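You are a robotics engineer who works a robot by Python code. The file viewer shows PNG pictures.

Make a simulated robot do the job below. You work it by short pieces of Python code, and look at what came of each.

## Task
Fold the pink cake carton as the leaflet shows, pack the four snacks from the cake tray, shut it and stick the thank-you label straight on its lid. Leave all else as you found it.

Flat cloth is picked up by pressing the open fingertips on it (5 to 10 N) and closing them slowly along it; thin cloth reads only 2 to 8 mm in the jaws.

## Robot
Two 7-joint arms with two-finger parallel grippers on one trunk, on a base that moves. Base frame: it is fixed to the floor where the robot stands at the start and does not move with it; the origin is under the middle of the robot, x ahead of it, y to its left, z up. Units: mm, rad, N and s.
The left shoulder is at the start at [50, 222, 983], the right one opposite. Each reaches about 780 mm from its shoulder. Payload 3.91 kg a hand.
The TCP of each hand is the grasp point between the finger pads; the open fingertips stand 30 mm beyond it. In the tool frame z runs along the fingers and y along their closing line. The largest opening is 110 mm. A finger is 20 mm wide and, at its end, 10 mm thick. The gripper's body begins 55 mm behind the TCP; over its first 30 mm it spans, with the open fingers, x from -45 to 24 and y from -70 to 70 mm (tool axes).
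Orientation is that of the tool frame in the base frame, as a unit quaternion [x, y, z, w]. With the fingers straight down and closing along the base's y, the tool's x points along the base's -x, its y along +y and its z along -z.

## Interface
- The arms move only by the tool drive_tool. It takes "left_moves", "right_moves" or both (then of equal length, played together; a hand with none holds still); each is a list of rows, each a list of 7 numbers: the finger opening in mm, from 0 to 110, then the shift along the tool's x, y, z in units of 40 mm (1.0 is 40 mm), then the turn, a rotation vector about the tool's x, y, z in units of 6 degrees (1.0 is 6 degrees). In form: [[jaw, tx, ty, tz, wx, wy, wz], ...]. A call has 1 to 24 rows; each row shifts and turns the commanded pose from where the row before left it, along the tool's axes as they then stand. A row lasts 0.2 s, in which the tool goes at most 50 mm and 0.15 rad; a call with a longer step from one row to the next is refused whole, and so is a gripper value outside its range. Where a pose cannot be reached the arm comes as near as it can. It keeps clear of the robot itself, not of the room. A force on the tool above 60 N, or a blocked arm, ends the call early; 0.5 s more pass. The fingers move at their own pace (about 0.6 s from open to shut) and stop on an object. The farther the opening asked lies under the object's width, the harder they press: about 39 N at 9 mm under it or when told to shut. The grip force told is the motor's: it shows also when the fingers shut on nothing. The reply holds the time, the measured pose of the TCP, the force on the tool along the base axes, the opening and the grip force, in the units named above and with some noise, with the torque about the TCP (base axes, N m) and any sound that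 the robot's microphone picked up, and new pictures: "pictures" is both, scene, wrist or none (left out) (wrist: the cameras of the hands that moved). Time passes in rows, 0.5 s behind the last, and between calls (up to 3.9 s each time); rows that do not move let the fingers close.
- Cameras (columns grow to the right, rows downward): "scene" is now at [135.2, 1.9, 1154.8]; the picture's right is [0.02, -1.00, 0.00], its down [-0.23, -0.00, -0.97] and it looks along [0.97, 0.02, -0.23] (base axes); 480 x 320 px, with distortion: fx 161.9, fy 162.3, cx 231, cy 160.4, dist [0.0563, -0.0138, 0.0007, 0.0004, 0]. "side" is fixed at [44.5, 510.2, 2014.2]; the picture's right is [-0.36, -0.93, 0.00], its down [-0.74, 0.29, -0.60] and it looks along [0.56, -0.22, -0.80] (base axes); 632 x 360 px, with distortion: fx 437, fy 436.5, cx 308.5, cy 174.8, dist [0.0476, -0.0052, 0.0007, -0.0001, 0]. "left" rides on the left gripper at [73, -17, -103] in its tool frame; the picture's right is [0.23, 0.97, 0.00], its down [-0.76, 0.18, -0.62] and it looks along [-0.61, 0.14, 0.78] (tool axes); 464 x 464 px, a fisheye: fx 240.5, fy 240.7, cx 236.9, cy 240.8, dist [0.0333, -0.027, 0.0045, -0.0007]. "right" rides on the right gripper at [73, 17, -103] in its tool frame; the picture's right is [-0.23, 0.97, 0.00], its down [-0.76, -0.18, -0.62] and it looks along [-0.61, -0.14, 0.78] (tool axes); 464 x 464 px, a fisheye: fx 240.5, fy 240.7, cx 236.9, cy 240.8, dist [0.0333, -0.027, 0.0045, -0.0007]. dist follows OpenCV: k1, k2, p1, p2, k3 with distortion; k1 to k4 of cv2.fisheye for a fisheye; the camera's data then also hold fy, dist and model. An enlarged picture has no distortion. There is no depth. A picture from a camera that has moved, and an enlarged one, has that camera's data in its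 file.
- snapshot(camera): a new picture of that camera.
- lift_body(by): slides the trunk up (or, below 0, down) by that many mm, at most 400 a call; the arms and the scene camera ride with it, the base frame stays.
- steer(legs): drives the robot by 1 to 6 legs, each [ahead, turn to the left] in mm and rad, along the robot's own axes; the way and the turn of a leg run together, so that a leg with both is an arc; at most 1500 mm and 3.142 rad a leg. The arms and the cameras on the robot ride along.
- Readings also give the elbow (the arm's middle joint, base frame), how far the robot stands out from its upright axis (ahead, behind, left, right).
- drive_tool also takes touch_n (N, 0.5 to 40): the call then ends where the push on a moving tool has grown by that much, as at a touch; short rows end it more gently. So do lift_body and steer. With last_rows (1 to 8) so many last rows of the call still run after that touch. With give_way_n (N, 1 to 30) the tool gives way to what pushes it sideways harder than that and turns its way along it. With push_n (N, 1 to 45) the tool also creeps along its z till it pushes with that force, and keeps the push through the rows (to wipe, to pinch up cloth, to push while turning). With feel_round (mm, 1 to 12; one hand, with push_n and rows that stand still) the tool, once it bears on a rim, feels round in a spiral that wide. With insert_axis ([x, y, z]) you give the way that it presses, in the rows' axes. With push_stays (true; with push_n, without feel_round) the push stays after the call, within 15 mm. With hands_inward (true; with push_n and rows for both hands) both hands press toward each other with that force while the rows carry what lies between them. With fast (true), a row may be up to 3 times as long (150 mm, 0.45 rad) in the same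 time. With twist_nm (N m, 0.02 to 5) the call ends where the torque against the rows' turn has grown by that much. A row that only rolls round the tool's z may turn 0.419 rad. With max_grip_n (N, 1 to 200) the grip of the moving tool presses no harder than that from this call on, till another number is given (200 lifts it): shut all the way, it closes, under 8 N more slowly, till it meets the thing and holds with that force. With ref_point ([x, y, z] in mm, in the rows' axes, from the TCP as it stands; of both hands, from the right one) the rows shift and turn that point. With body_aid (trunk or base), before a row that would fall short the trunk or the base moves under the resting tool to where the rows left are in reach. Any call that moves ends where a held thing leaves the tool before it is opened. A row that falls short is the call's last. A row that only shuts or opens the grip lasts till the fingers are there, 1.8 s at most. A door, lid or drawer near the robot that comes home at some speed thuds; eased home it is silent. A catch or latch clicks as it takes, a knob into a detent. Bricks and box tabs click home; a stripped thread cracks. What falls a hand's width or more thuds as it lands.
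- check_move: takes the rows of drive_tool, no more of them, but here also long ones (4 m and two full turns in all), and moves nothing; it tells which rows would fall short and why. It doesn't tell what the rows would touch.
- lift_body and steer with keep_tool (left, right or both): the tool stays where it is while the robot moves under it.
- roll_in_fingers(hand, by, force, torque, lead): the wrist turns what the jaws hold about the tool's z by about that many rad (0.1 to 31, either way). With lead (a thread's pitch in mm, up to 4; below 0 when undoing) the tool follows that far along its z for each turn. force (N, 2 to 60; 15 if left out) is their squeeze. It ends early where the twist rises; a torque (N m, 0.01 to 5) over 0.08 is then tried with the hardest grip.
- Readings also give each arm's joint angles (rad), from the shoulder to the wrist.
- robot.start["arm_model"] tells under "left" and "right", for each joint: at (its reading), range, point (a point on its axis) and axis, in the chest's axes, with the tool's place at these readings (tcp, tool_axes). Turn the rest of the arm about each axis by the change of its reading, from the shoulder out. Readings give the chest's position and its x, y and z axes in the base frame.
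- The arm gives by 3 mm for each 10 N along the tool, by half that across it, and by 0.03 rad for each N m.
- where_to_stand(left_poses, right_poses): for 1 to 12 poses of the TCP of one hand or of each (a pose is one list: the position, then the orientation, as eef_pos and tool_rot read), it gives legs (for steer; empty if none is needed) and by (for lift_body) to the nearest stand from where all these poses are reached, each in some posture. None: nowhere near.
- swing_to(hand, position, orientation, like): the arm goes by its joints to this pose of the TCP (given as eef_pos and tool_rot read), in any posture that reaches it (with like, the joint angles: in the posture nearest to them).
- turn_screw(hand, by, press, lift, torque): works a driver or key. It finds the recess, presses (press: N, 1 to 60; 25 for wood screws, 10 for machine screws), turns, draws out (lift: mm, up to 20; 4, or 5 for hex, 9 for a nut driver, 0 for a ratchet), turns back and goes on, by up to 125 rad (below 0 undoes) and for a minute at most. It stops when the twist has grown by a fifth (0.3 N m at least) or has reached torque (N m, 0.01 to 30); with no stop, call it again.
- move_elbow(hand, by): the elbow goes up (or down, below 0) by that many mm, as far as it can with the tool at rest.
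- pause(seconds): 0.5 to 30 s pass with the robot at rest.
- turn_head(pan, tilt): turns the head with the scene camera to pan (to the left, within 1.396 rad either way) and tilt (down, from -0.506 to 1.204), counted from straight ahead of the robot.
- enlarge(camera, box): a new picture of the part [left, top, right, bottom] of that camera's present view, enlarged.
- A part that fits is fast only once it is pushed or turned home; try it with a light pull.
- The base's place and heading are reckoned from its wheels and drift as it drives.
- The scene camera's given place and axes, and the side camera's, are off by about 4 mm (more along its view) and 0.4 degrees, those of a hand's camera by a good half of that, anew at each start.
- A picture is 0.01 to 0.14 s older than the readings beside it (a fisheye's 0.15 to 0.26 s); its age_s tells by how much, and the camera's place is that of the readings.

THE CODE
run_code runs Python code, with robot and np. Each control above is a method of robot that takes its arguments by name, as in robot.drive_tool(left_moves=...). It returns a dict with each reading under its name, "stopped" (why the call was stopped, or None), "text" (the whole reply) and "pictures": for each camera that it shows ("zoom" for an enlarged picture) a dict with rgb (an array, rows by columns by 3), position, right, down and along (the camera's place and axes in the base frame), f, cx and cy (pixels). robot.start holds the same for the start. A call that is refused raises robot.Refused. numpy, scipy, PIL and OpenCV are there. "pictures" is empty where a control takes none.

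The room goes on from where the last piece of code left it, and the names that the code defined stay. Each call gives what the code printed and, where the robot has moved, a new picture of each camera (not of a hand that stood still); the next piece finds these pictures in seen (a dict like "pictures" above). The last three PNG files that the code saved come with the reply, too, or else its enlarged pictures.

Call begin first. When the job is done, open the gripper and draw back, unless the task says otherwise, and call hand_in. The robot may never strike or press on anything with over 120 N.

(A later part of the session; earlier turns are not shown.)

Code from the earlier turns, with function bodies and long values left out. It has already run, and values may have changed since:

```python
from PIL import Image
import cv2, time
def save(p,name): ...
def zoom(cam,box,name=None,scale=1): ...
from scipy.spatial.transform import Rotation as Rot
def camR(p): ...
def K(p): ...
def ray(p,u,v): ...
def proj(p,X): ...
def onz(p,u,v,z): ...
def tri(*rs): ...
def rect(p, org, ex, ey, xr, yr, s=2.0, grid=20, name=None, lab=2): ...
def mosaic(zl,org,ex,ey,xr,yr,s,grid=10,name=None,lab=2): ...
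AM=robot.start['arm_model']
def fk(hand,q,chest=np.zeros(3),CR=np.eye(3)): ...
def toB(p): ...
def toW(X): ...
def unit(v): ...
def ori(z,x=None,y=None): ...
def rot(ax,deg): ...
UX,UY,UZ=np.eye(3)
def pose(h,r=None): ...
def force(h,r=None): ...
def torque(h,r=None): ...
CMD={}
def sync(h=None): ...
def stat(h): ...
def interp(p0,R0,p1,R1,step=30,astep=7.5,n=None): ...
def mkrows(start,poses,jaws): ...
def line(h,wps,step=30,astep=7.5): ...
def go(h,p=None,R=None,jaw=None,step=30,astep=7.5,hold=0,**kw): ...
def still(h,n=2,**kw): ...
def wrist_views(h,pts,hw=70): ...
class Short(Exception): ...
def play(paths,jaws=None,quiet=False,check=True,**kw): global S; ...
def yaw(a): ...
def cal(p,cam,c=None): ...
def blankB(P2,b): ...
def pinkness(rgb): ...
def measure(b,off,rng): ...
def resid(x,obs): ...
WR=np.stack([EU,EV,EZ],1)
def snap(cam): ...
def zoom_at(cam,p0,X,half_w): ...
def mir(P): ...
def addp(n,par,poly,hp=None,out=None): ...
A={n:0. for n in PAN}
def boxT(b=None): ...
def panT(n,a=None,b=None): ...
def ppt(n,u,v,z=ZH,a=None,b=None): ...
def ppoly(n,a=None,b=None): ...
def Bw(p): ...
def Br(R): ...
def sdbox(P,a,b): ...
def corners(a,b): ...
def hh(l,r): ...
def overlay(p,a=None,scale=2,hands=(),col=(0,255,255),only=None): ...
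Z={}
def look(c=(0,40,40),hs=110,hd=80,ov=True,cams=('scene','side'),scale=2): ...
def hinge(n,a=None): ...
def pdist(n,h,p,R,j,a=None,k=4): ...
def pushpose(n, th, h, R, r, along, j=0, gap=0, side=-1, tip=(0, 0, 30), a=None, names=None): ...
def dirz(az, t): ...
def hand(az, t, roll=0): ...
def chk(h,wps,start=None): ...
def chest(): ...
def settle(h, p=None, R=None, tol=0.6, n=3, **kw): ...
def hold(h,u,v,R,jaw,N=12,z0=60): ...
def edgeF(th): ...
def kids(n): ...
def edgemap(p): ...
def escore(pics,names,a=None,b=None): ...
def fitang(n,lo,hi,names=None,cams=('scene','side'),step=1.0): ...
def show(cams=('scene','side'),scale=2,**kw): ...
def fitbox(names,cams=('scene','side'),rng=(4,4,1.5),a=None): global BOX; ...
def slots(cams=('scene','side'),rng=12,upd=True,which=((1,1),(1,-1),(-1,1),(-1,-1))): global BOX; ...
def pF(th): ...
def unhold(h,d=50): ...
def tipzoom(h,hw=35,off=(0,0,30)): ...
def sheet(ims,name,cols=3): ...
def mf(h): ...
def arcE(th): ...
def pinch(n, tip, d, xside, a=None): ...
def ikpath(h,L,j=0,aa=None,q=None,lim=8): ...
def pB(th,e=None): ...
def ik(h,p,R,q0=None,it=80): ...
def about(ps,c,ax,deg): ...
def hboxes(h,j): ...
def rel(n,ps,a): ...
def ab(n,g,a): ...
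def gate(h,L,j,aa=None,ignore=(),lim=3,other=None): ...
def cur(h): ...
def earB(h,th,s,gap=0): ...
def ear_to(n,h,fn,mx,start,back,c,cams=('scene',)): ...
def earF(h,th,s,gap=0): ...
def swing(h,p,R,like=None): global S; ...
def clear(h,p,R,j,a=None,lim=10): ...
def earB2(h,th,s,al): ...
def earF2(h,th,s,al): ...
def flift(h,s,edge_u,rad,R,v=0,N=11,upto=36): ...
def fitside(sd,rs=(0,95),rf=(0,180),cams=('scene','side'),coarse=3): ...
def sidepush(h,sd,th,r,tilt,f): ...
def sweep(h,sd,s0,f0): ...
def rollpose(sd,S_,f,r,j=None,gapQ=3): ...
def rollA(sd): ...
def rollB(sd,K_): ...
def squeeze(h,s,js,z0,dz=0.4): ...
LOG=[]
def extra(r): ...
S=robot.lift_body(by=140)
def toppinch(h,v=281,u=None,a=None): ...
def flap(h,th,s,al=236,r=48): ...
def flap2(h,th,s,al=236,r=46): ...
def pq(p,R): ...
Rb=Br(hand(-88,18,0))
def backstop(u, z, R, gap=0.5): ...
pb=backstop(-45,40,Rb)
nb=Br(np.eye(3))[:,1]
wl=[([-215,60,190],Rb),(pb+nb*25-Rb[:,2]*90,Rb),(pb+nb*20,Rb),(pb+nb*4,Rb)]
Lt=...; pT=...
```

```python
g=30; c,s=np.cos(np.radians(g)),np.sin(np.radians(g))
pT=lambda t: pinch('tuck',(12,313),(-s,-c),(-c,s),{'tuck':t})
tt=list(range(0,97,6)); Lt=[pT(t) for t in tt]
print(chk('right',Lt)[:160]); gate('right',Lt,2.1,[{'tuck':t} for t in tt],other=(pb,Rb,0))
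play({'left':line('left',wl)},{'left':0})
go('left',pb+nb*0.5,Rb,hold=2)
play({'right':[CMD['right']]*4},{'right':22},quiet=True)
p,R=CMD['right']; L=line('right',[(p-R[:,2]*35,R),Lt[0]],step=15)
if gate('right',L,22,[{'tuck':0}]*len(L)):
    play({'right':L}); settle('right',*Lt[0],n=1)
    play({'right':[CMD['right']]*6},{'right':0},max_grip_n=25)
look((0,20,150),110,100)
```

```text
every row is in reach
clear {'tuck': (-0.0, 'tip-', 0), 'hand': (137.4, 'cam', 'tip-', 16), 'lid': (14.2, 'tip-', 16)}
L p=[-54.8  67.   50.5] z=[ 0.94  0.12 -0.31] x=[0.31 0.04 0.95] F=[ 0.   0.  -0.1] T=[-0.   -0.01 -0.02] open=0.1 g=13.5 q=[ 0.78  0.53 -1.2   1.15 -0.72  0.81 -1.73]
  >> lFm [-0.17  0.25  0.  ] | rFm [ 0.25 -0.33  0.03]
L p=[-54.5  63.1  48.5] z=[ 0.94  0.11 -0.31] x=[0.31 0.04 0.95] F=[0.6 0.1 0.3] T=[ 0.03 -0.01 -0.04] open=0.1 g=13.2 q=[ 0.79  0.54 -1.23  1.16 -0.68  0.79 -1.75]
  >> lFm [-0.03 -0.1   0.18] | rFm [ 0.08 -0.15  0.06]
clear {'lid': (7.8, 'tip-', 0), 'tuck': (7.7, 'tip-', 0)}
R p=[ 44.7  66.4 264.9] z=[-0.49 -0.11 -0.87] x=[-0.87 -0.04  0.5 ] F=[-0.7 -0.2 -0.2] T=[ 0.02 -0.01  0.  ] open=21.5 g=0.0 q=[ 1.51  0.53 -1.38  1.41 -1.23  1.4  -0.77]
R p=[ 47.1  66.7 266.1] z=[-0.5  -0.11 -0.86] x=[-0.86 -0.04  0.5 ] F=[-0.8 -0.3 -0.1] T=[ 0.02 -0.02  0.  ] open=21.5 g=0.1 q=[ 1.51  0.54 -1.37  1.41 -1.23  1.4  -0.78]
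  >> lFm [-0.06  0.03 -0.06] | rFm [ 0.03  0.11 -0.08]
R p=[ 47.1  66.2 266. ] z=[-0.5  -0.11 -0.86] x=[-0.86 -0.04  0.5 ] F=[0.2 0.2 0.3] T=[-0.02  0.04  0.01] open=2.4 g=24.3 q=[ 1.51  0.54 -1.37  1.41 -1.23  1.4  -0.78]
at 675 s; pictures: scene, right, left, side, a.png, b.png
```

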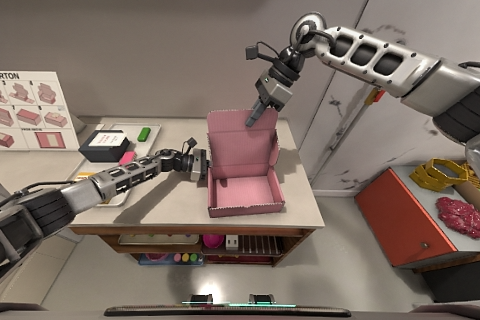

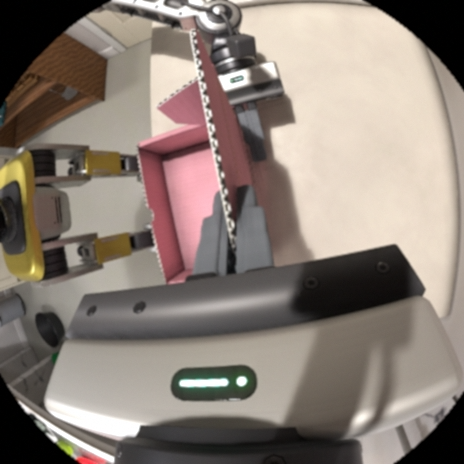

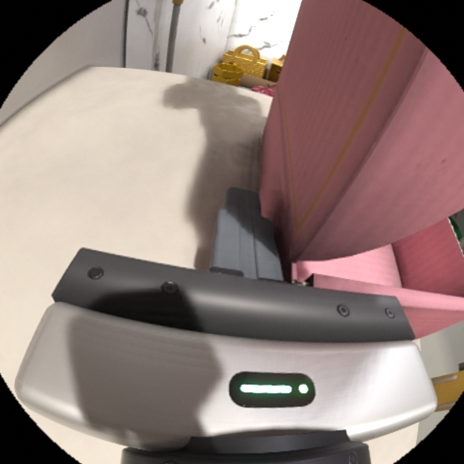

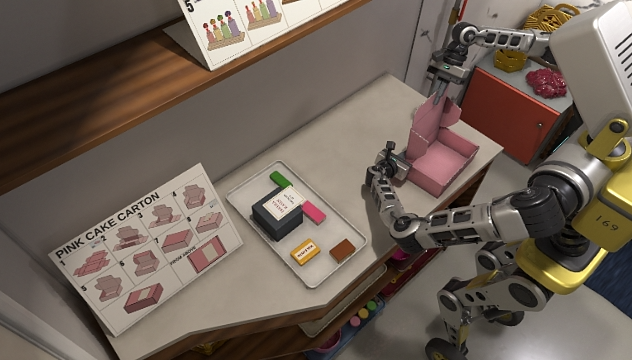

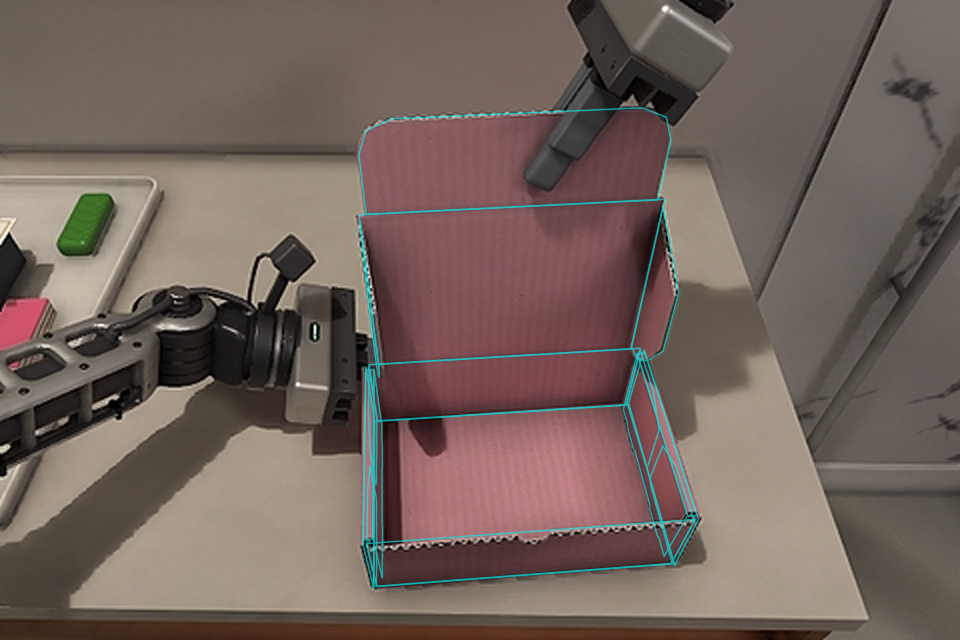

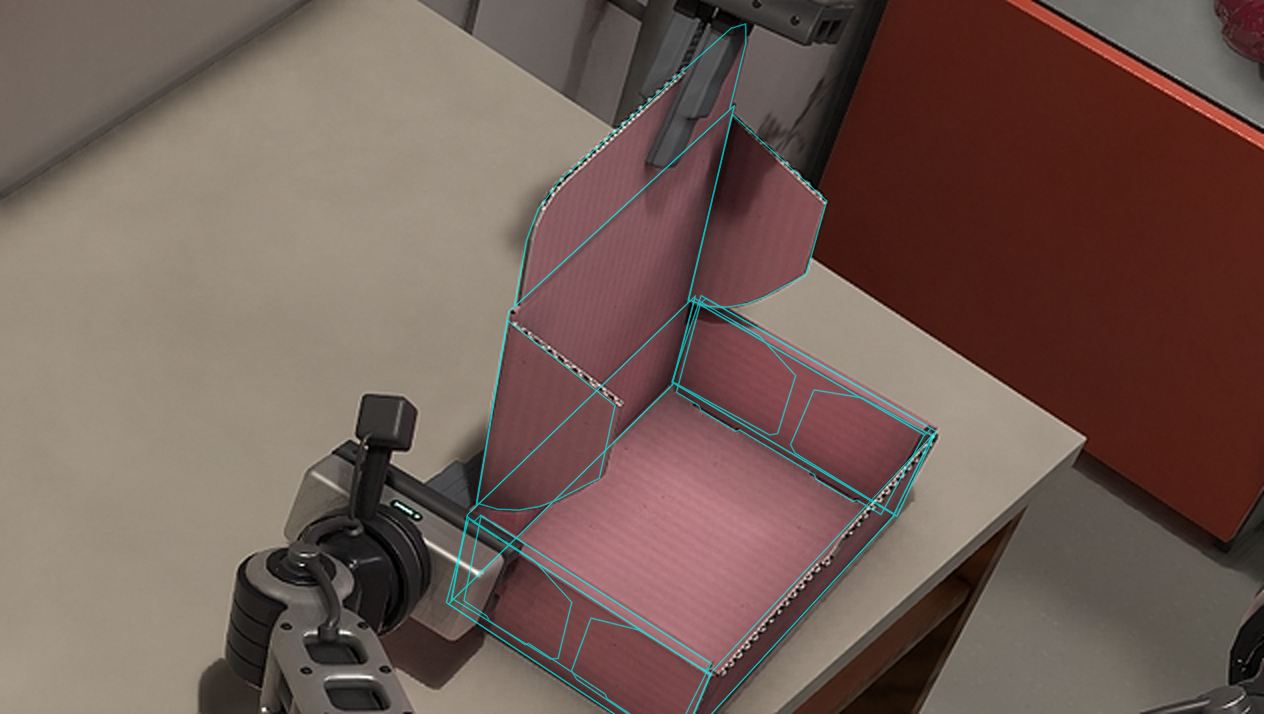

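```python
play({'right':Lt[1:9]+[Lt[8]]*2}); stat('left')
A['tuck']=48
look((0,20,150),110,100)
```

```text
>> lFm [-0.41  1.43 -0.05] | rFm [ 0.97 -1.16  2.33]
R p=[ 48.3  27.6 252.9] z=[-0.56  0.55 -0.62] x=[-0.83 -0.43  0.36] F=[ 1.2 -1.4  3. ] T=[-0.25  0.15  0.27] open=2.4 g=23.9 q=[ 1.36  0.87 -1.43  2.17 -2.21  0.86 -0.41]
L p=[-54.6  63.   48.6] z=[ 0.94  0.11 -0.31] x=[0.31 0.04 0.95] F=[-0.9  1.6  0.6] T=[-0.01 -0.02 -0.02] open=0.1 g=13.8 q=[ 0.79  0.54 -1.23  1.16 -0.68  0.8  -1.75]
at 677 s; pictures: scene, right, side, a.png, b.png
```

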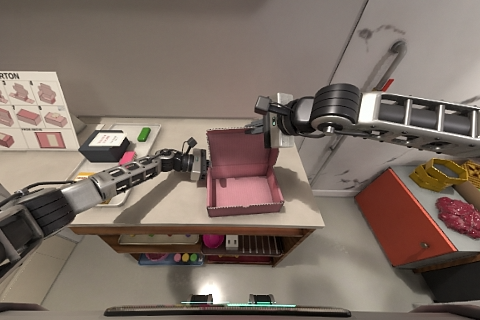

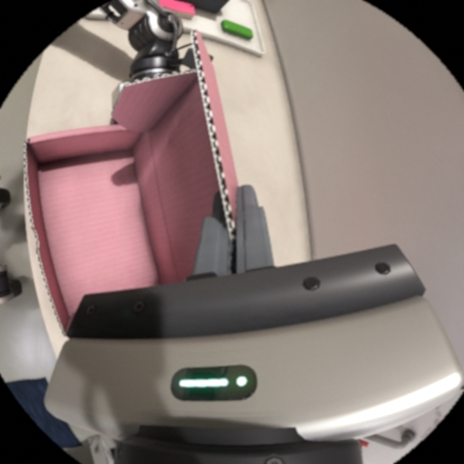

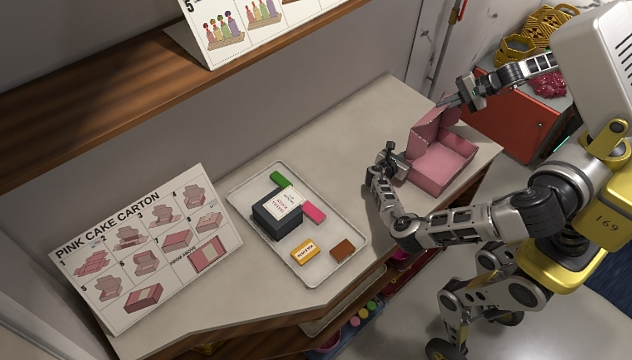

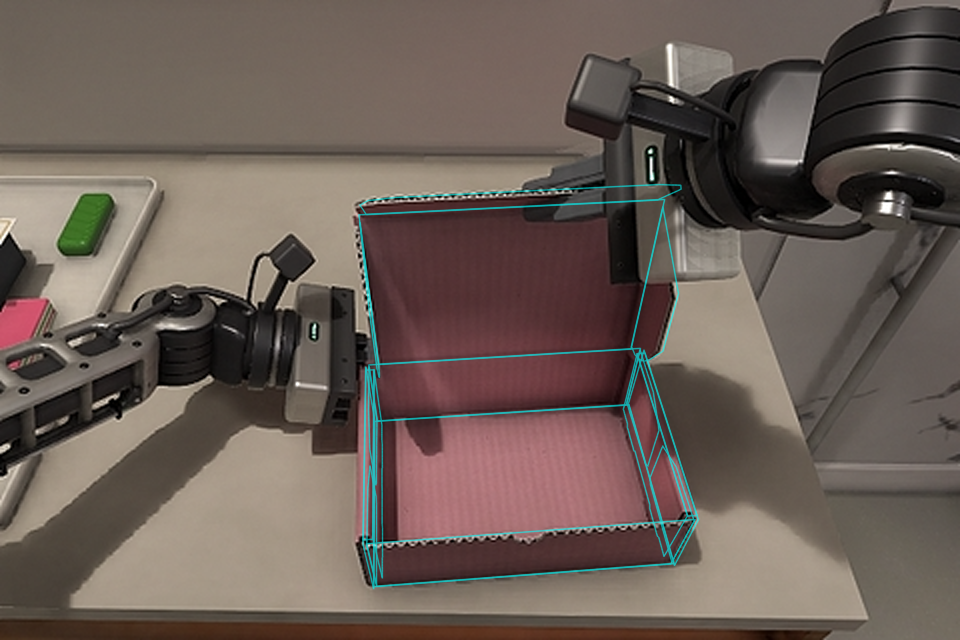

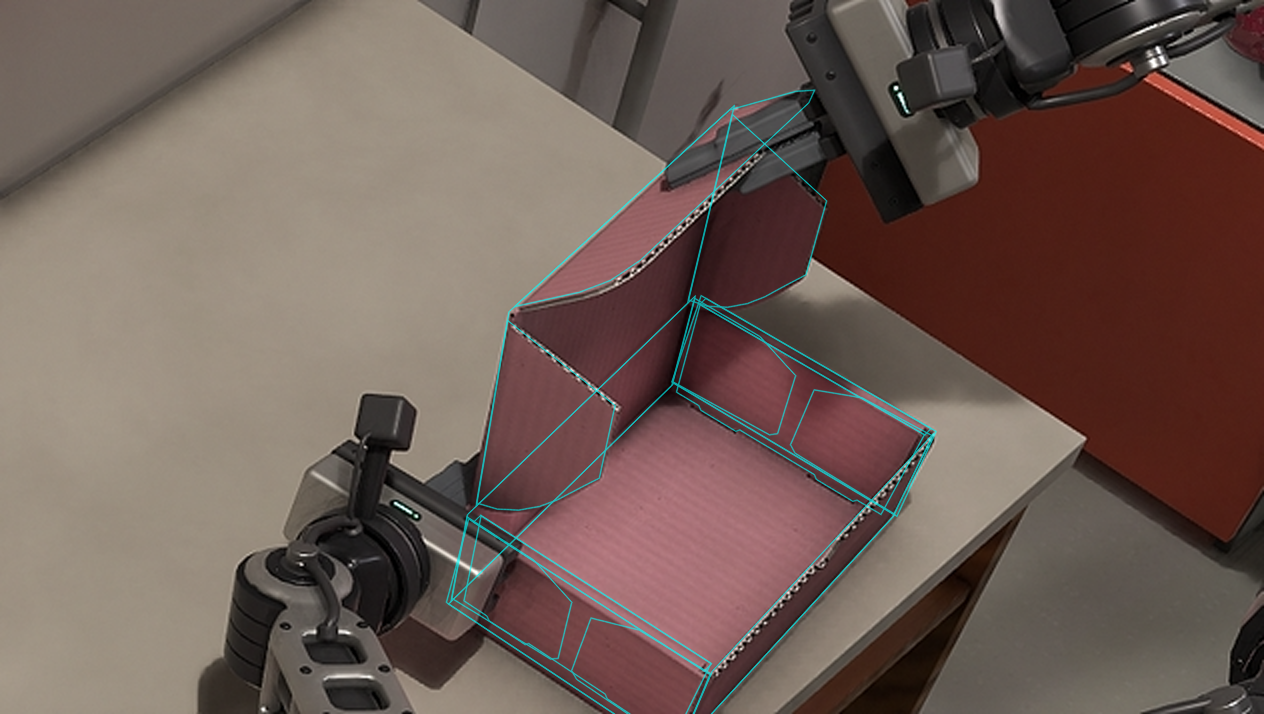

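```python
play({'right':Lt[9:]+[Lt[-1]]*2}); stat('left')
A['tuck']=96
look((0,20,150),110,100,cams=('side',)); fitang('tuck',80,110,cams=('side',)); Image.fromarray(overlay(Z['side'],scale=2)).save('c.png')
Lb=[pT(t) for t in (90,83,76,69,63)]
play({'right':Lb+[Lb[-1]]*2})
play({'right':[CMD['right']]*4},{'right':24},quiet=True)
p,R=CMD['right']; A['tuck']=63
go('right',p-R[:,2]*85,step=20)
look((0,20,150),110,100)
fitbox(['F','SR','SL','TR','TL','B','floor'],rng=(6,6,2)); fitang('lid',-10,10,names=['lid','fR','fL'],step=0.5); fitang('tuck',45,80); show()
```

```text
>> lFm [ 0.11  2.43 -0.06] | rFm [-1.17 -1.13  2.31]
R p=[ 49.4  15.1 216.9] z=[-0.58  0.81  0.03] x=[-0.81 -0.58 -0.02] F=[-0.  -1.8  2.9] T=[-0.07 -0.03  0.3 ] open=2.4 g=23.7 q=[-0.01  0.41 -0.45  2.18 -2.84  0.36 -1.51]
L p=[-54.3  63.1  48.3] z=[ 0.94  0.11 -0.31] x=[0.31 0.04 0.95] F=[ 0.4  0.7 -0.3] T=[-0.03 -0.05 -0.06] open=0.1 g=13.2 q=[ 0.79  0.54 -1.23  1.17 -0.68  0.8  -1.75]
tuck 98.0 score 0.796 median 0.608
  >> lFm [ 0.25 -0.47 -0.02] | rFm [0.16 0.14 1.33]
R p=[ 48.8  21.  242.7] z=[-0.56  0.7  -0.44] x=[-0.82 -0.5   0.26] F=[-0.5 -0.2  1.9] T=[0.02 0.02 0.  ] open=2.4 g=23.9 q=[ 0.3   0.27 -0.36  2.28 -2.62  1.29 -1.26]
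  >> lFm [-0.03  0.17  0.03] | rFm [-0.18  0.04  0.46]
Traceback (most recent call last):
  File "code106", line 9, in <module>
    go('right',p-R[:,2]*85,step=20)
    ~~^^^^^^^^^^^^^^^^^^^^^^^^^^^^^
  File "code12", line 74, in go
    return play({h:L},{h:jaw},**kw)
  File "code17", line 14, in play
    if 'every row is in reach' not in c['text']: raise Short(f'chunk {i}: '+c['text'])
                                                 ^^^^^^^^^^^^^^^^^^^^^^^^^^^^^^^^^^^^^
Short: chunk 0: right hand would fall short: row 5 (row 5: joint 4 at its end (1 is at the shoulder); short by 10.0 mm and 0.0 rad; the last pose is in reach with the trunk moved by -100.0 mm; with body_aid the robot looks for a place from which the rows are in reach)
at 682 s; pictures: scene, right, side, b.png, c.png
```

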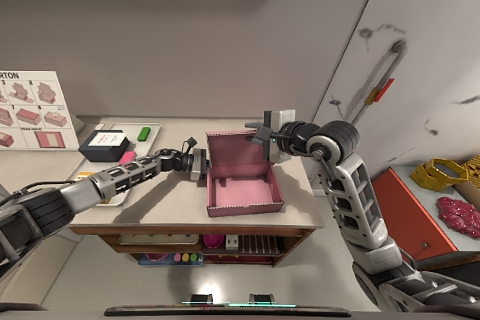

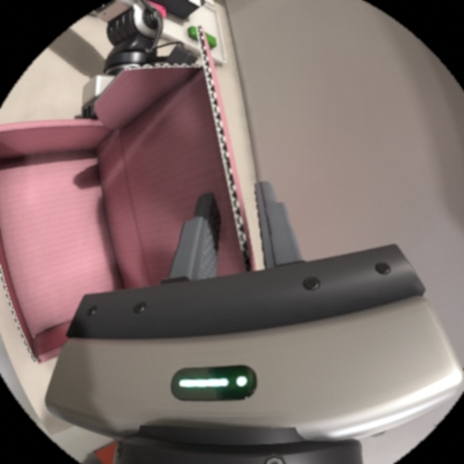

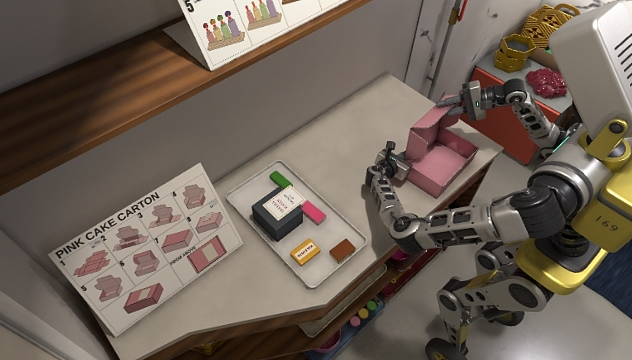

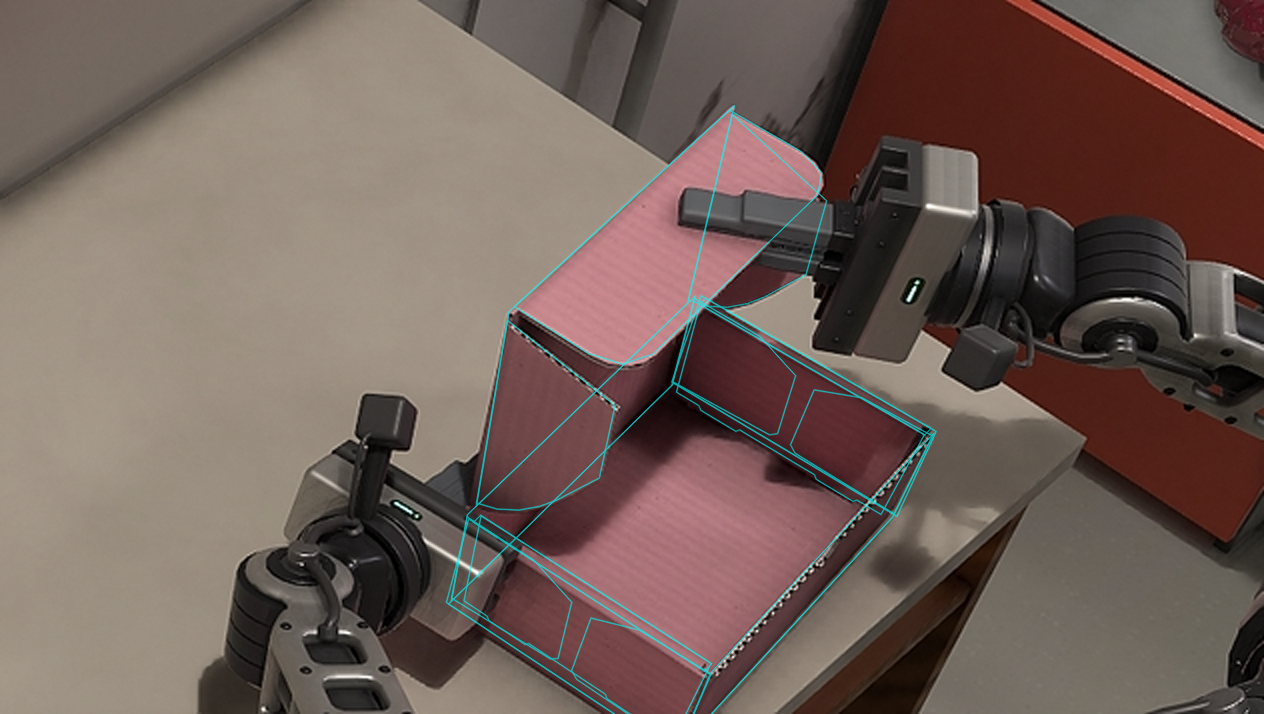

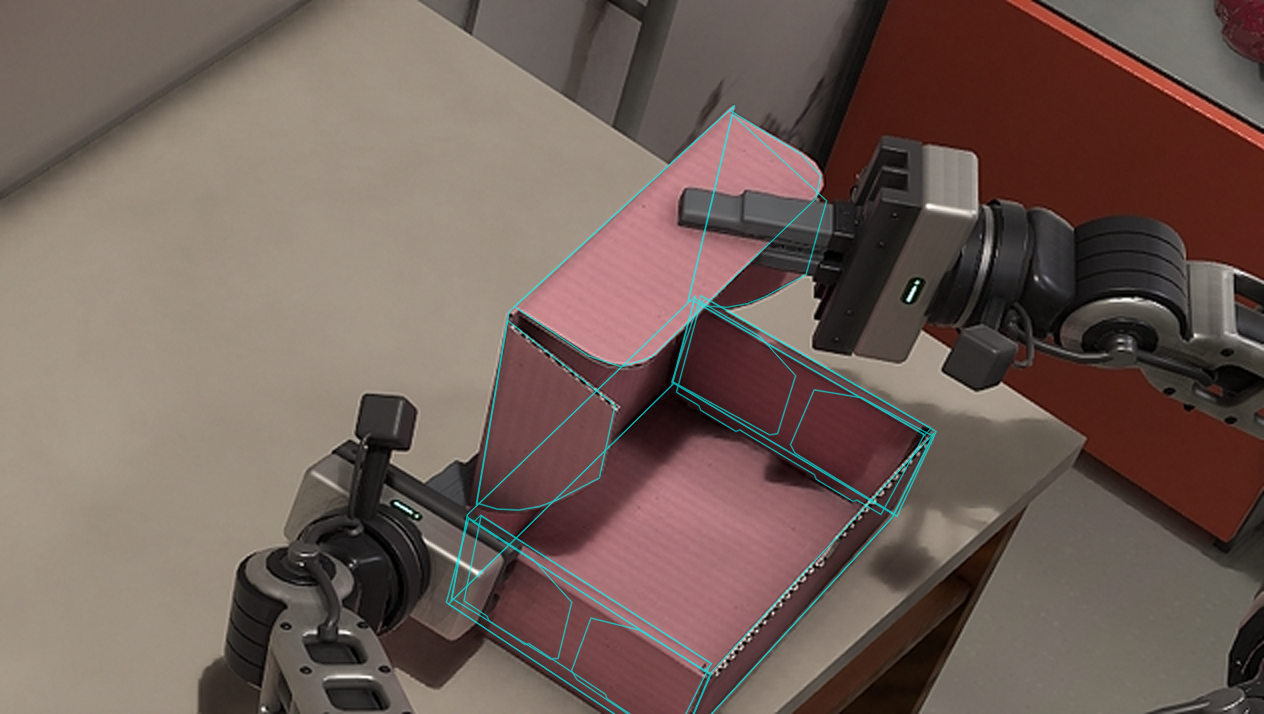

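```python
print(toW(S['right_elbow']).round(0))
p,R=CMD['right']
w=[(p-R[:,2]*66,R),(p-R[:,2]*66+[45,10,45],R),([230,40,340],Br(yaw(-90)))]
print(chk('right',w)); L=line('right',w,step=20); gate('right',L,24,other=cur('left'))
play({'right':line('right',w[:2],step=20)}); print(toW(S['right_elbow']).round(0))
look((0,20,150),110,100)
fitbox(['F','SR','SL','TR','TL','B','floor'],rng=(6,6,2)); fitang('lid',-10,10,names=['lid','fR','fL'],step=0.5); fitang('tuck',45,80); show()
```

```text
[ 283. -278.  125.]
every row is in reach
clear {'tuck': (9.8, 'tip-', 4), 'hand': (154.7, 'cam', 'tip-', 0)}
R p=[131.  -14.8 316.1] z=[-0.56  0.7  -0.44] x=[-0.82 -0.5   0.26] F=[ 0.6  0.3 -0.7] T=[ 0.02 -0.02 -0.03] open=24.3 g=0.0 q=[ 0.38  0.46 -0.04  2.46 -2.25  1.52 -1.2 ]
[ 340. -259.  156.]
BOX [ 24.18 -30.09   5.41] 0.536
lid -2.5 score 0.48 median 0.325
tuck 64.0 score 0.749 median 0.392
at 684 s; pictures: scene, right, side, a.png, b.png
```

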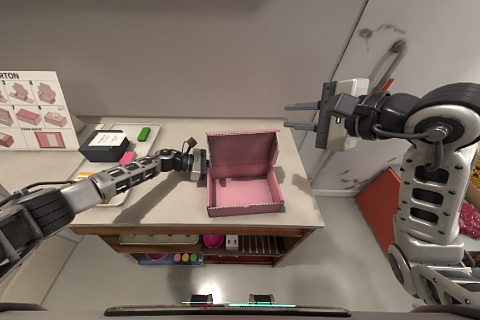

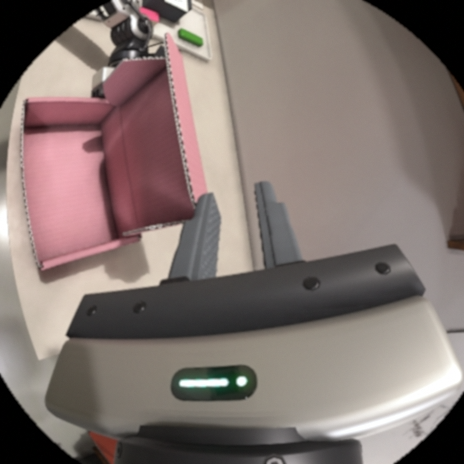

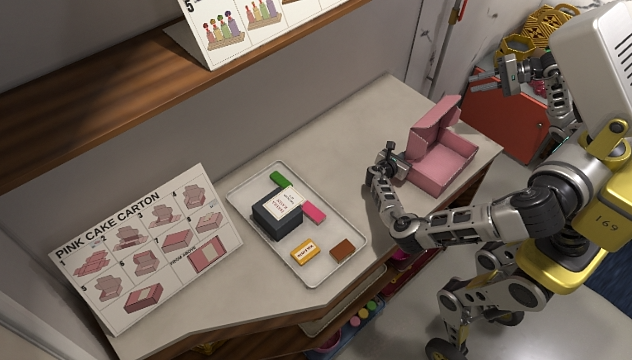

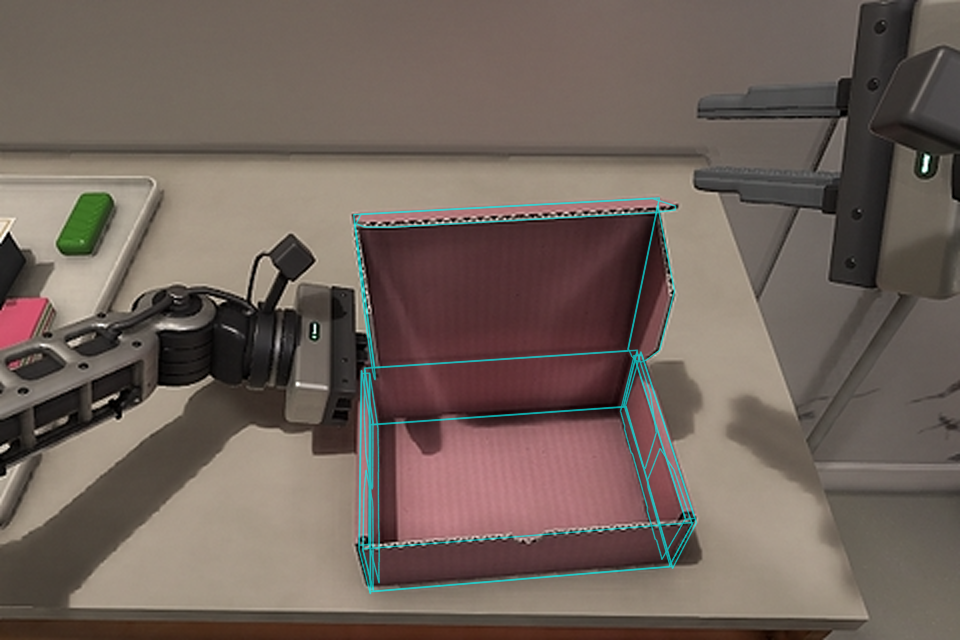

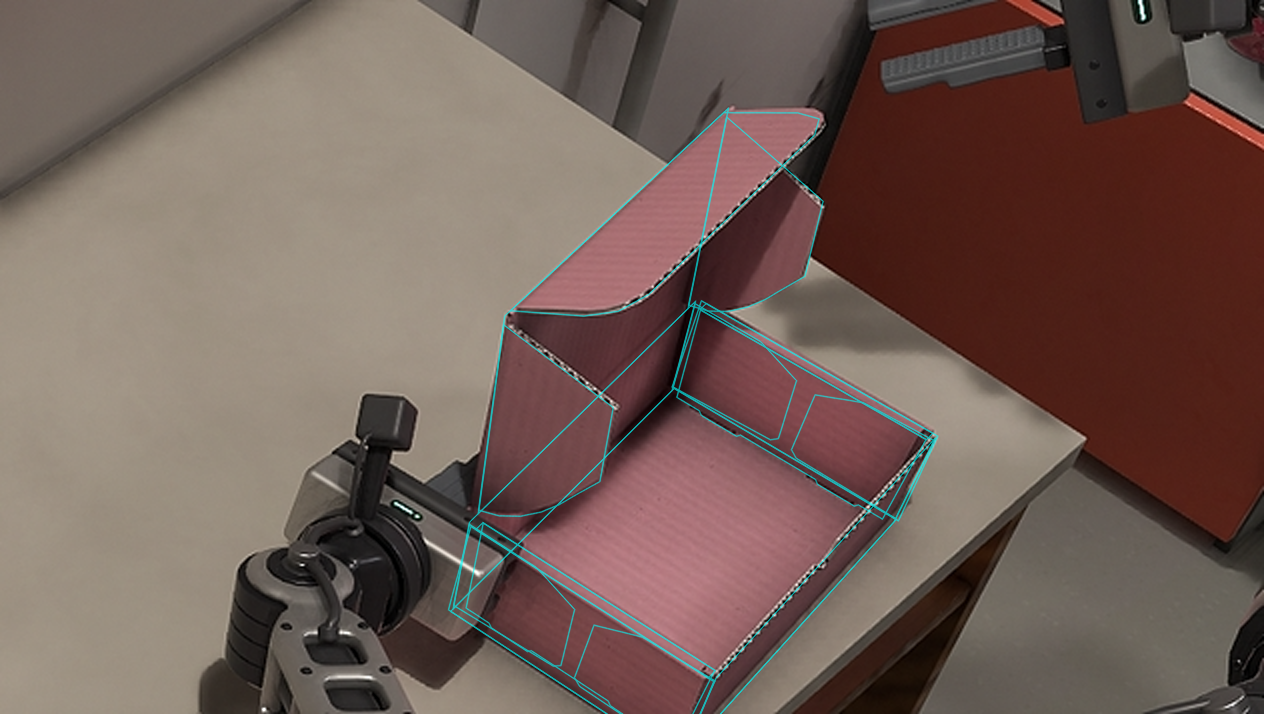

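```python
sync()
p,R=CMD['left']
w=[(p+nb*15,R),(p+nb*20-R[:,2]*95,R),([-200,30,200],Br(hand(-80,45,0))),([-230,-40,250],yaw(90))]
print(chk('left',w)); L=line('left',w,step=25); gate('left',L,0)
play({'left':L})
go('right',[260,-40,340],Br(yaw(-60)))
print(S['stands out'],toW(S['left_elbow']).round(0),toW(S['right_elbow']).round(0))
print(robot.start['arm_model']['left'])
```

```text
every row is in reach
clear {'B': (5.7, 'bar', 0), 'lid': (9.5, 'bar', 0), 'eBL': (5.8, 'bar', 0), 'SL': (2.9, 'bar', 0), 'TL': (2.9, 'bar', 0), 'IL': (9.1, 'bar', 0), 'fL': (9.5, 'bar', 0)}
L p=[-229.8  -41.1  251.3] z=[-0. -0. -1.] x=[ 1.  0. -0.] F=[-0.2  0.3 -0.2] T=[-0.03  0.01 -0.03] open=0.1 g=13.4 q=[ 1.67  0.97 -1.54  2.04 -1.47  1.65 -0.51]
R p=[258.7 -41.8 341. ] z=[ 0.01 -0.   -1.  ] x=[-0.82 -0.57 -0.  ] F=[ 0.1  0.5 -0.3] T=[0.03 0.03 0.02] open=24.3 g=0.1 q=[ 1.52  1.03 -1.06  1.94 -1.42  2.02 -1.24]
[447.0, 293.0, 517.0, 539.0] [-471. -194.  423.] [ 455. -211.  403.]
{'at': [1.8977, 0.83881, -1.39714, 1.431, 1.74585, -2.0101, 0.65083], 'range': [[-1.15192, 2.96706], [-0.40143, 2.56563], [-2.56563, 2.56563], [0.03491, 2.51327], [-2.86234, 2.86234], [-2.00713, 2.00713], [-3.00197, 3.00197]], 'point': [[50.0, 157.8, 0.0], [50.0, 222.2, 0.0], [106.5, 288.7, 19.2], [251.1, 430.4, 71.8], [328.3, 396.5, 114.1], [469.3, 289.1, 197.4], [469.3, 289.1, 142.4]], 'axis': [[0.0, -1.0, 0.0], [-0.3211, 0.0, 0.947], [-0.633, -0.7438, -0.2146], [0.438, -0.1155, -0.8915], [-0.7203, 0.5483, -0.4249], [-0.6059, -0.7955, 0.0007], [0.0007, 0.0003, 1.0]], 'slides': [False, False, False, False, False, False, False], 'tcp': [469.2, 289.1, 7.4], 'tool_axes': [[-1.0, 0.0001, 0.0007], [0.0001, 1.0, -0.0003], [-0.0007, -0.0003, -1.0]]}
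at 691 s; pictures: scene, right, left, side
```

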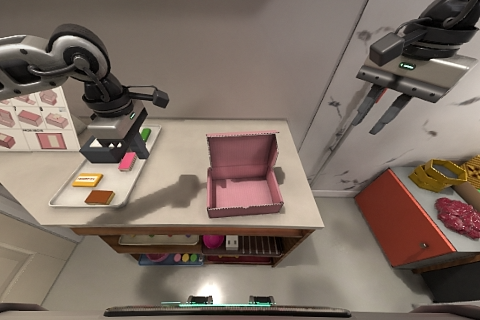

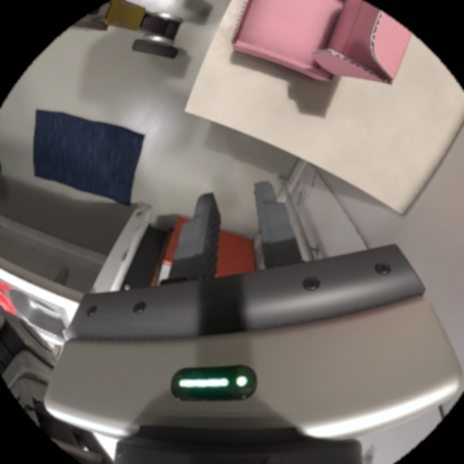

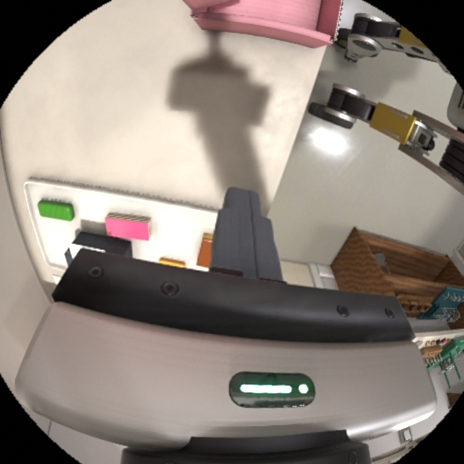

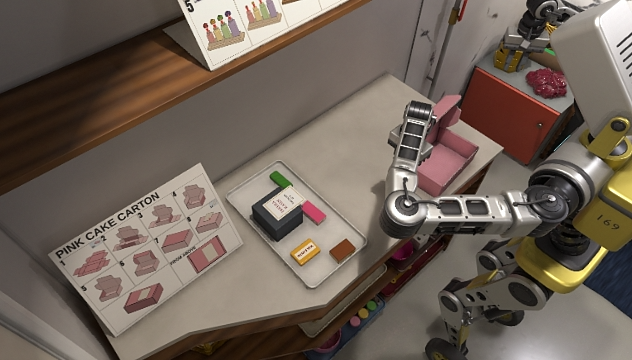

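```python
rng=np.random.default_rng(0)
def ikS(h,p,R,st,q0,it=60):
    u,v,psi,cz=st; c=toB([u,v,cz]); CR=WR@rot(UZ,90+psi)
    q=np.array(q0,float); lo,hi=np.array(AM[h]['range']).T; lo=lo.copy()+0.08; hi=hi-0.08; lo[3]=0.4
    Pb,Rb_=toB(p),WR@R
    for _ in range(it):
        t,TR,pts,axs=fk(h,q,c,CR)
        e=np.r_[(Pb-t)/200,Rot.from_matrix(Rb_@TR.T).as_rotvec()]
        if np.linalg.norm(e)<3e-3: break
        Jm=np.r_[np.cross(axs,t-pts).T/200,axs.T]; free=np.ones(7)
        for _ in range(3):
            Jf=Jm*free; dq=Jf.T@np.linalg.solve(Jf@Jf.T+3e-3*np.eye(6),e)
            bad=((q>=hi-1e-3)&(dq>0))|((q<=lo+1e-3)&(dq<0))
            if not bad.any(): break
            free[bad]=0
        q=np.clip(q+dq*min(1,0.3/(abs(dq).max()+1e-9)),lo,hi)
    return q,np.linalg.norm(e),toW(pts[3]),toW(pts[5])
q0=S['left_joint angles']
T={'brown':([-457,-45,35],hand(0,80,180)),'yellow':([-545,27,35],hand(0,80,180)),'pink':([-433,110,35],hand(0,78,180)),'green':([-430,285,35],hand(0,82,180)),'green_up':([-430,285,130],hand(0,82,180)),
   'boxR':([70,10,35],hand(5,78,180)),'boxL':([-45,-30,35],hand(5,78,180)),'boxRup':([70,-20,150],hand(5,78,180))}
for st in [(-12,-430,0,393),(-12,-430,0,250),(-300,-485,-60,330),(-300,-485,-60,260),(-330,-440,-75,300),(-250,-440,-75,300)]:
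    print(st)
    for k,(p,R) in T.items():
        q,e,el,wr=ikS('left',np.array(p,float),R,st,q0); print('  ',k,round(e,3),q.round(2),el.round(0))
```

```text
(-12, -430, 0, 393)
   brown 0.0 [ 1.31  1.41 -1.86  1.72 -1.79  0.88 -2.74] [-525. -316.  370.]
   yellow 0.138 [ 1.53  1.21 -2.14  1.3  -1.57  0.79 -2.92] [-506. -259.  377.]
   pink 0.01 [ 1.33  0.92 -1.79  1.1  -1.57  0.93 -2.92] [-459. -191.  342.]
   green 0.46 [ 1.3   0.45 -1.72  0.4  -1.66  0.86 -2.92] [-341. -110.  326.]
   green_up 0.412 [ 1.42  0.44 -1.53  0.4  -1.8   1.09 -2.92] [-345. -105.  362.]
   boxR 0.002 [ 1.34 -0.08 -1.87  1.26 -1.94  1.23 -1.58] [-191.  -95.  318.]
   boxL 0.001 [ 1.35  0.32 -1.9   1.76 -2.09  1.24 -1.45] [-310. -100.  324.]
   boxRup 0.0 [ 1.55 -0.01 -1.73  1.54 -1.8   1.43 -1.46] [-211.  -83.  382.]
(-12, -430, 0, 250)
   brown 0.0 [ 1.57  1.56 -1.66  1.89 -1.66  1.32 -2.8 ] [-531. -356.  248.]
   yellow 0.146 [ 2.    1.34 -2.21  1.47 -1.57  1.18 -2.92] [-520. -298.  275.]
   pink 0.0 [ 1.54  1.04 -1.62  1.28 -1.61  1.29 -2.89] [-481. -213.  244.]
   green 0.414 [ 1.52  0.46 -1.63  0.4  -1.7   1.15 -2.92] [-347. -104.  245.]
   green_up 0.431 [ 1.72  0.46 -1.87  0.4  -1.46  1.26 -2.92] [-349. -106.  276.]
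   boxR 0.001 [ 1.59 -0.02 -1.68  1.44 -1.75  1.46 -1.58] [-209.  -83.  252.]
   boxL 0.001 [ 1.59  0.38 -1.69  1.93 -1.8   1.48 -1.49] [-327.  -97.  253.]
   boxRup 0.0 [ 1.78 -0.   -1.51  1.52 -1.57  1.65 -1.53] [-213.  -89.  313.]
(-300, -485, -60, 330)
   brown 0.021 [ 1.28  2.49 -2.03  2.43 -2.11  0.9  -1.99] [-654. -207.  387.]
   yellow 0.0 [ 1.19  2.48 -1.96  2.07 -1.73  0.74 -2.47] [-649. -203.  406.]
   pink 0.001 [ 1.47  2.14 -1.91  1.95 -1.87  1.03 -2.18] [-623. -113.  338.]
   green 0.002 [ 1.5   1.58 -1.96  0.94 -1.34  1.07 -2.77] [-505.   -3.  321.]
   green_up 0.0 [ 1.65  1.67 -1.68  1.03 -1.62  1.41 -2.73] [-525.  -14.  327.]
   boxR 0.001 [ 1.44  0.53 -1.73  1.15 -1.79  1.37 -1.33] [-206.  -20.  293.]
   boxL 0.001 [ 1.45  0.89 -1.77  1.79 -1.9   1.4  -1.03] [-303.   22.  301.]
   boxRup 0.0 [ 1.64  0.56 -1.66  1.32 -1.7   1.6  -1.26] [-211.  -14.  346.]
(-300, -485, -60, 260)
   brown 0.139 [ 0.54  2.49 -1.54  2.43 -1.63  0.51 -2.05] [-611. -180.  408.]
   yellow 0.052 [ 0.38  2.49 -1.68  2.12 -0.89  0.3  -2.92] [-541. -140.  467.]
   pink 0.002 [ 1.61  2.22 -1.72  2.02 -1.81  1.33 -2.27] [-634. -134.  251.]
   green 0.0 [ 1.61  1.66 -1.75  1.02 -1.56  1.32 -2.73] [-523.  -13.  256.]
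   green_up 0.0 [ 1.74  1.64 -1.48  1.   -1.78  1.65 -2.76] [-519.  -10.  261.]
   boxR 0.0 [ 1.56  0.57 -1.69  1.22 -1.74  1.5  -1.34] [-213.  -13.  255.]
   boxL 0.0 [ 1.57  0.92 -1.7   1.85 -1.79  1.55 -1.06] [-312.   25.  258.]
   boxRup 0.0 [ 1.75  0.55 -1.61  1.28 -1.64  1.72 -1.3 ] [-211.  -18.  306.]
(-330, -440, -75, 300)
   brown 0.174 [ 0.41  2.48 -2.17  2.43 -1.06 -0.13 -2.82] [-486.  -50.  503.]
   yellow 0.002 [ 0.42  2.49 -2.24  2.2  -1.94 -0.16 -1.96] [-489.  -52.  502.]
   pink 0.001 [ 0.81  2.47 -1.83  2.17 -1.71  0.52 -2.04] [-549.  -62.  450.]
   green 0.001 [ 1.66  2.15 -1.84  1.33 -1.64  1.25 -2.63] [-547.    1.  281.]
   green_up 0.001 [ 1.7   2.16 -1.52  1.37 -1.74  1.58 -2.65] [-550.   -2.  282.]
   boxR 0.002 [ 1.5   0.88 -1.72  1.49 -1.79  1.45 -1.1 ] [-198.   49.  282.]
   boxL 0.0 [ 1.5   1.17 -1.76  2.04 -1.88  1.49 -0.83] [-280.   80.  286.]
   boxRup 0.0 [ 1.7   0.86 -1.64  1.57 -1.67  1.71 -1.05] [-195.   47.  325.]
(-250, -440, -75, 300)
   brown 0.0 [ 0.37  2.47 -2.42  2.39 -1.3  -0.34 -2.74] [-403.  -49.  504.]
   yellow 0.003 [ 0.22  2.18 -2.49  1.95 -1.79 -0.66 -2.02] [-373.   16.  454.]
   pink 0.003 [ 0.62  2.49 -2.01  2.04 -1.06  0.22 -2.76] [-442.  -59.  479.]
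   green 0.0 [ 1.71  2.25 -1.82  1.19 -1.64  1.27 -2.86] [-486.  -21.  272.]
   green_up 0.0 [ 1.7   2.25 -1.49  1.23 -1.74  1.58 -2.87] [-488.  -22.  280.]
   boxR 0.001 [ 1.5   1.13 -1.75  1.83 -1.84  1.46 -1.  ] [-187.   77.  286.]
   boxL 0.001 [ 1.48  1.43 -1.8   2.31 -1.96  1.49 -0.81] [-276.   85.  290.]
   boxRup 0.0 [ 1.72  1.11 -1.63  1.92 -1.65  1.74 -0.95] [-182.   75.  321.]
at 691 s; pictures: none, as the robot has not moved
```

```python
go('left',[-260,-40,300],yaw(90),jaw=60,quiet=True)
S=robot.lift_body(by=-100); extra(S); sync(); stat('left'); stat('right')
PIC=[]
for p,R in [([-470,-20,170],yaw(90)),([-440,110,190],yaw(90))]:
    go('left',p,R,hold=1); PIC.append(snap('left'))
    p0=PIC[-1]
    for X in ([[-500,-10,20]] if len(PIC)==1 else [[-450,170,40]]):
        PIC.append(zoom_at('left',p0,toB(X),110))
print([p['rgb'].shape for p in PIC])
Image.fromarray(cv2.resize(PIC[1]['rgb'],None,fx=2,fy=2,interpolation=cv2.INTER_CUBIC)).save('a.png')
Image.fromarray(cv2.resize(PIC[3]['rgb'],None,fx=2,fy=2,interpolation=cv2.INTER_CUBIC)).save('b.png')
```

```text
L p=[-260.2  -40.1  201. ] z=[-0. -0. -1.] x=[ 1.  0. -0.] F=[ 0.7 -0.2 -0.3] T=[0.02 0.05 0.  ] open=60.5 g=0.1 q=[ 1.77  1.04 -1.51  1.99 -1.38  1.75 -0.6 ]
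R p=[258.3 -41.9 241.6] z=[ 0.  0. -1.] x=[-0.82 -0.57 -0.  ] F=[ 0.1 -0.7  0.4] T=[-0.01  0.01  0.01] open=24.3 g=0.0 q=[ 1.54  1.03 -1.08  1.94 -1.41  2.01 -1.24]
L p=[-468.6  -21.3  167.7] z=[ 0.  0. -1.] x=[1. 0. 0.] F=[-0.6 -0.3  0.6] T=[ 0.02 -0.01  0.  ] open=60.5 g=0.1 q=[ 1.66  1.37 -1.49  1.62 -1.54  1.73 -1.31]
L p=[-440.4  108.6  190.2] z=[ 0.  0. -1.] x=[1. 0. 0.] F=[-0.1 -0.7 -1. ] T=[ 0.03 -0.03  0.01] open=60.5 g=0.0 q=[ 1.67  0.88 -1.48  0.99 -1.61  1.74 -1.46]
[(464, 464, 3), (464, 464, 3), (464, 464, 3), (464, 464, 3)]
at 697 s; pictures: scene, right, left, side, a.png, b.png
```

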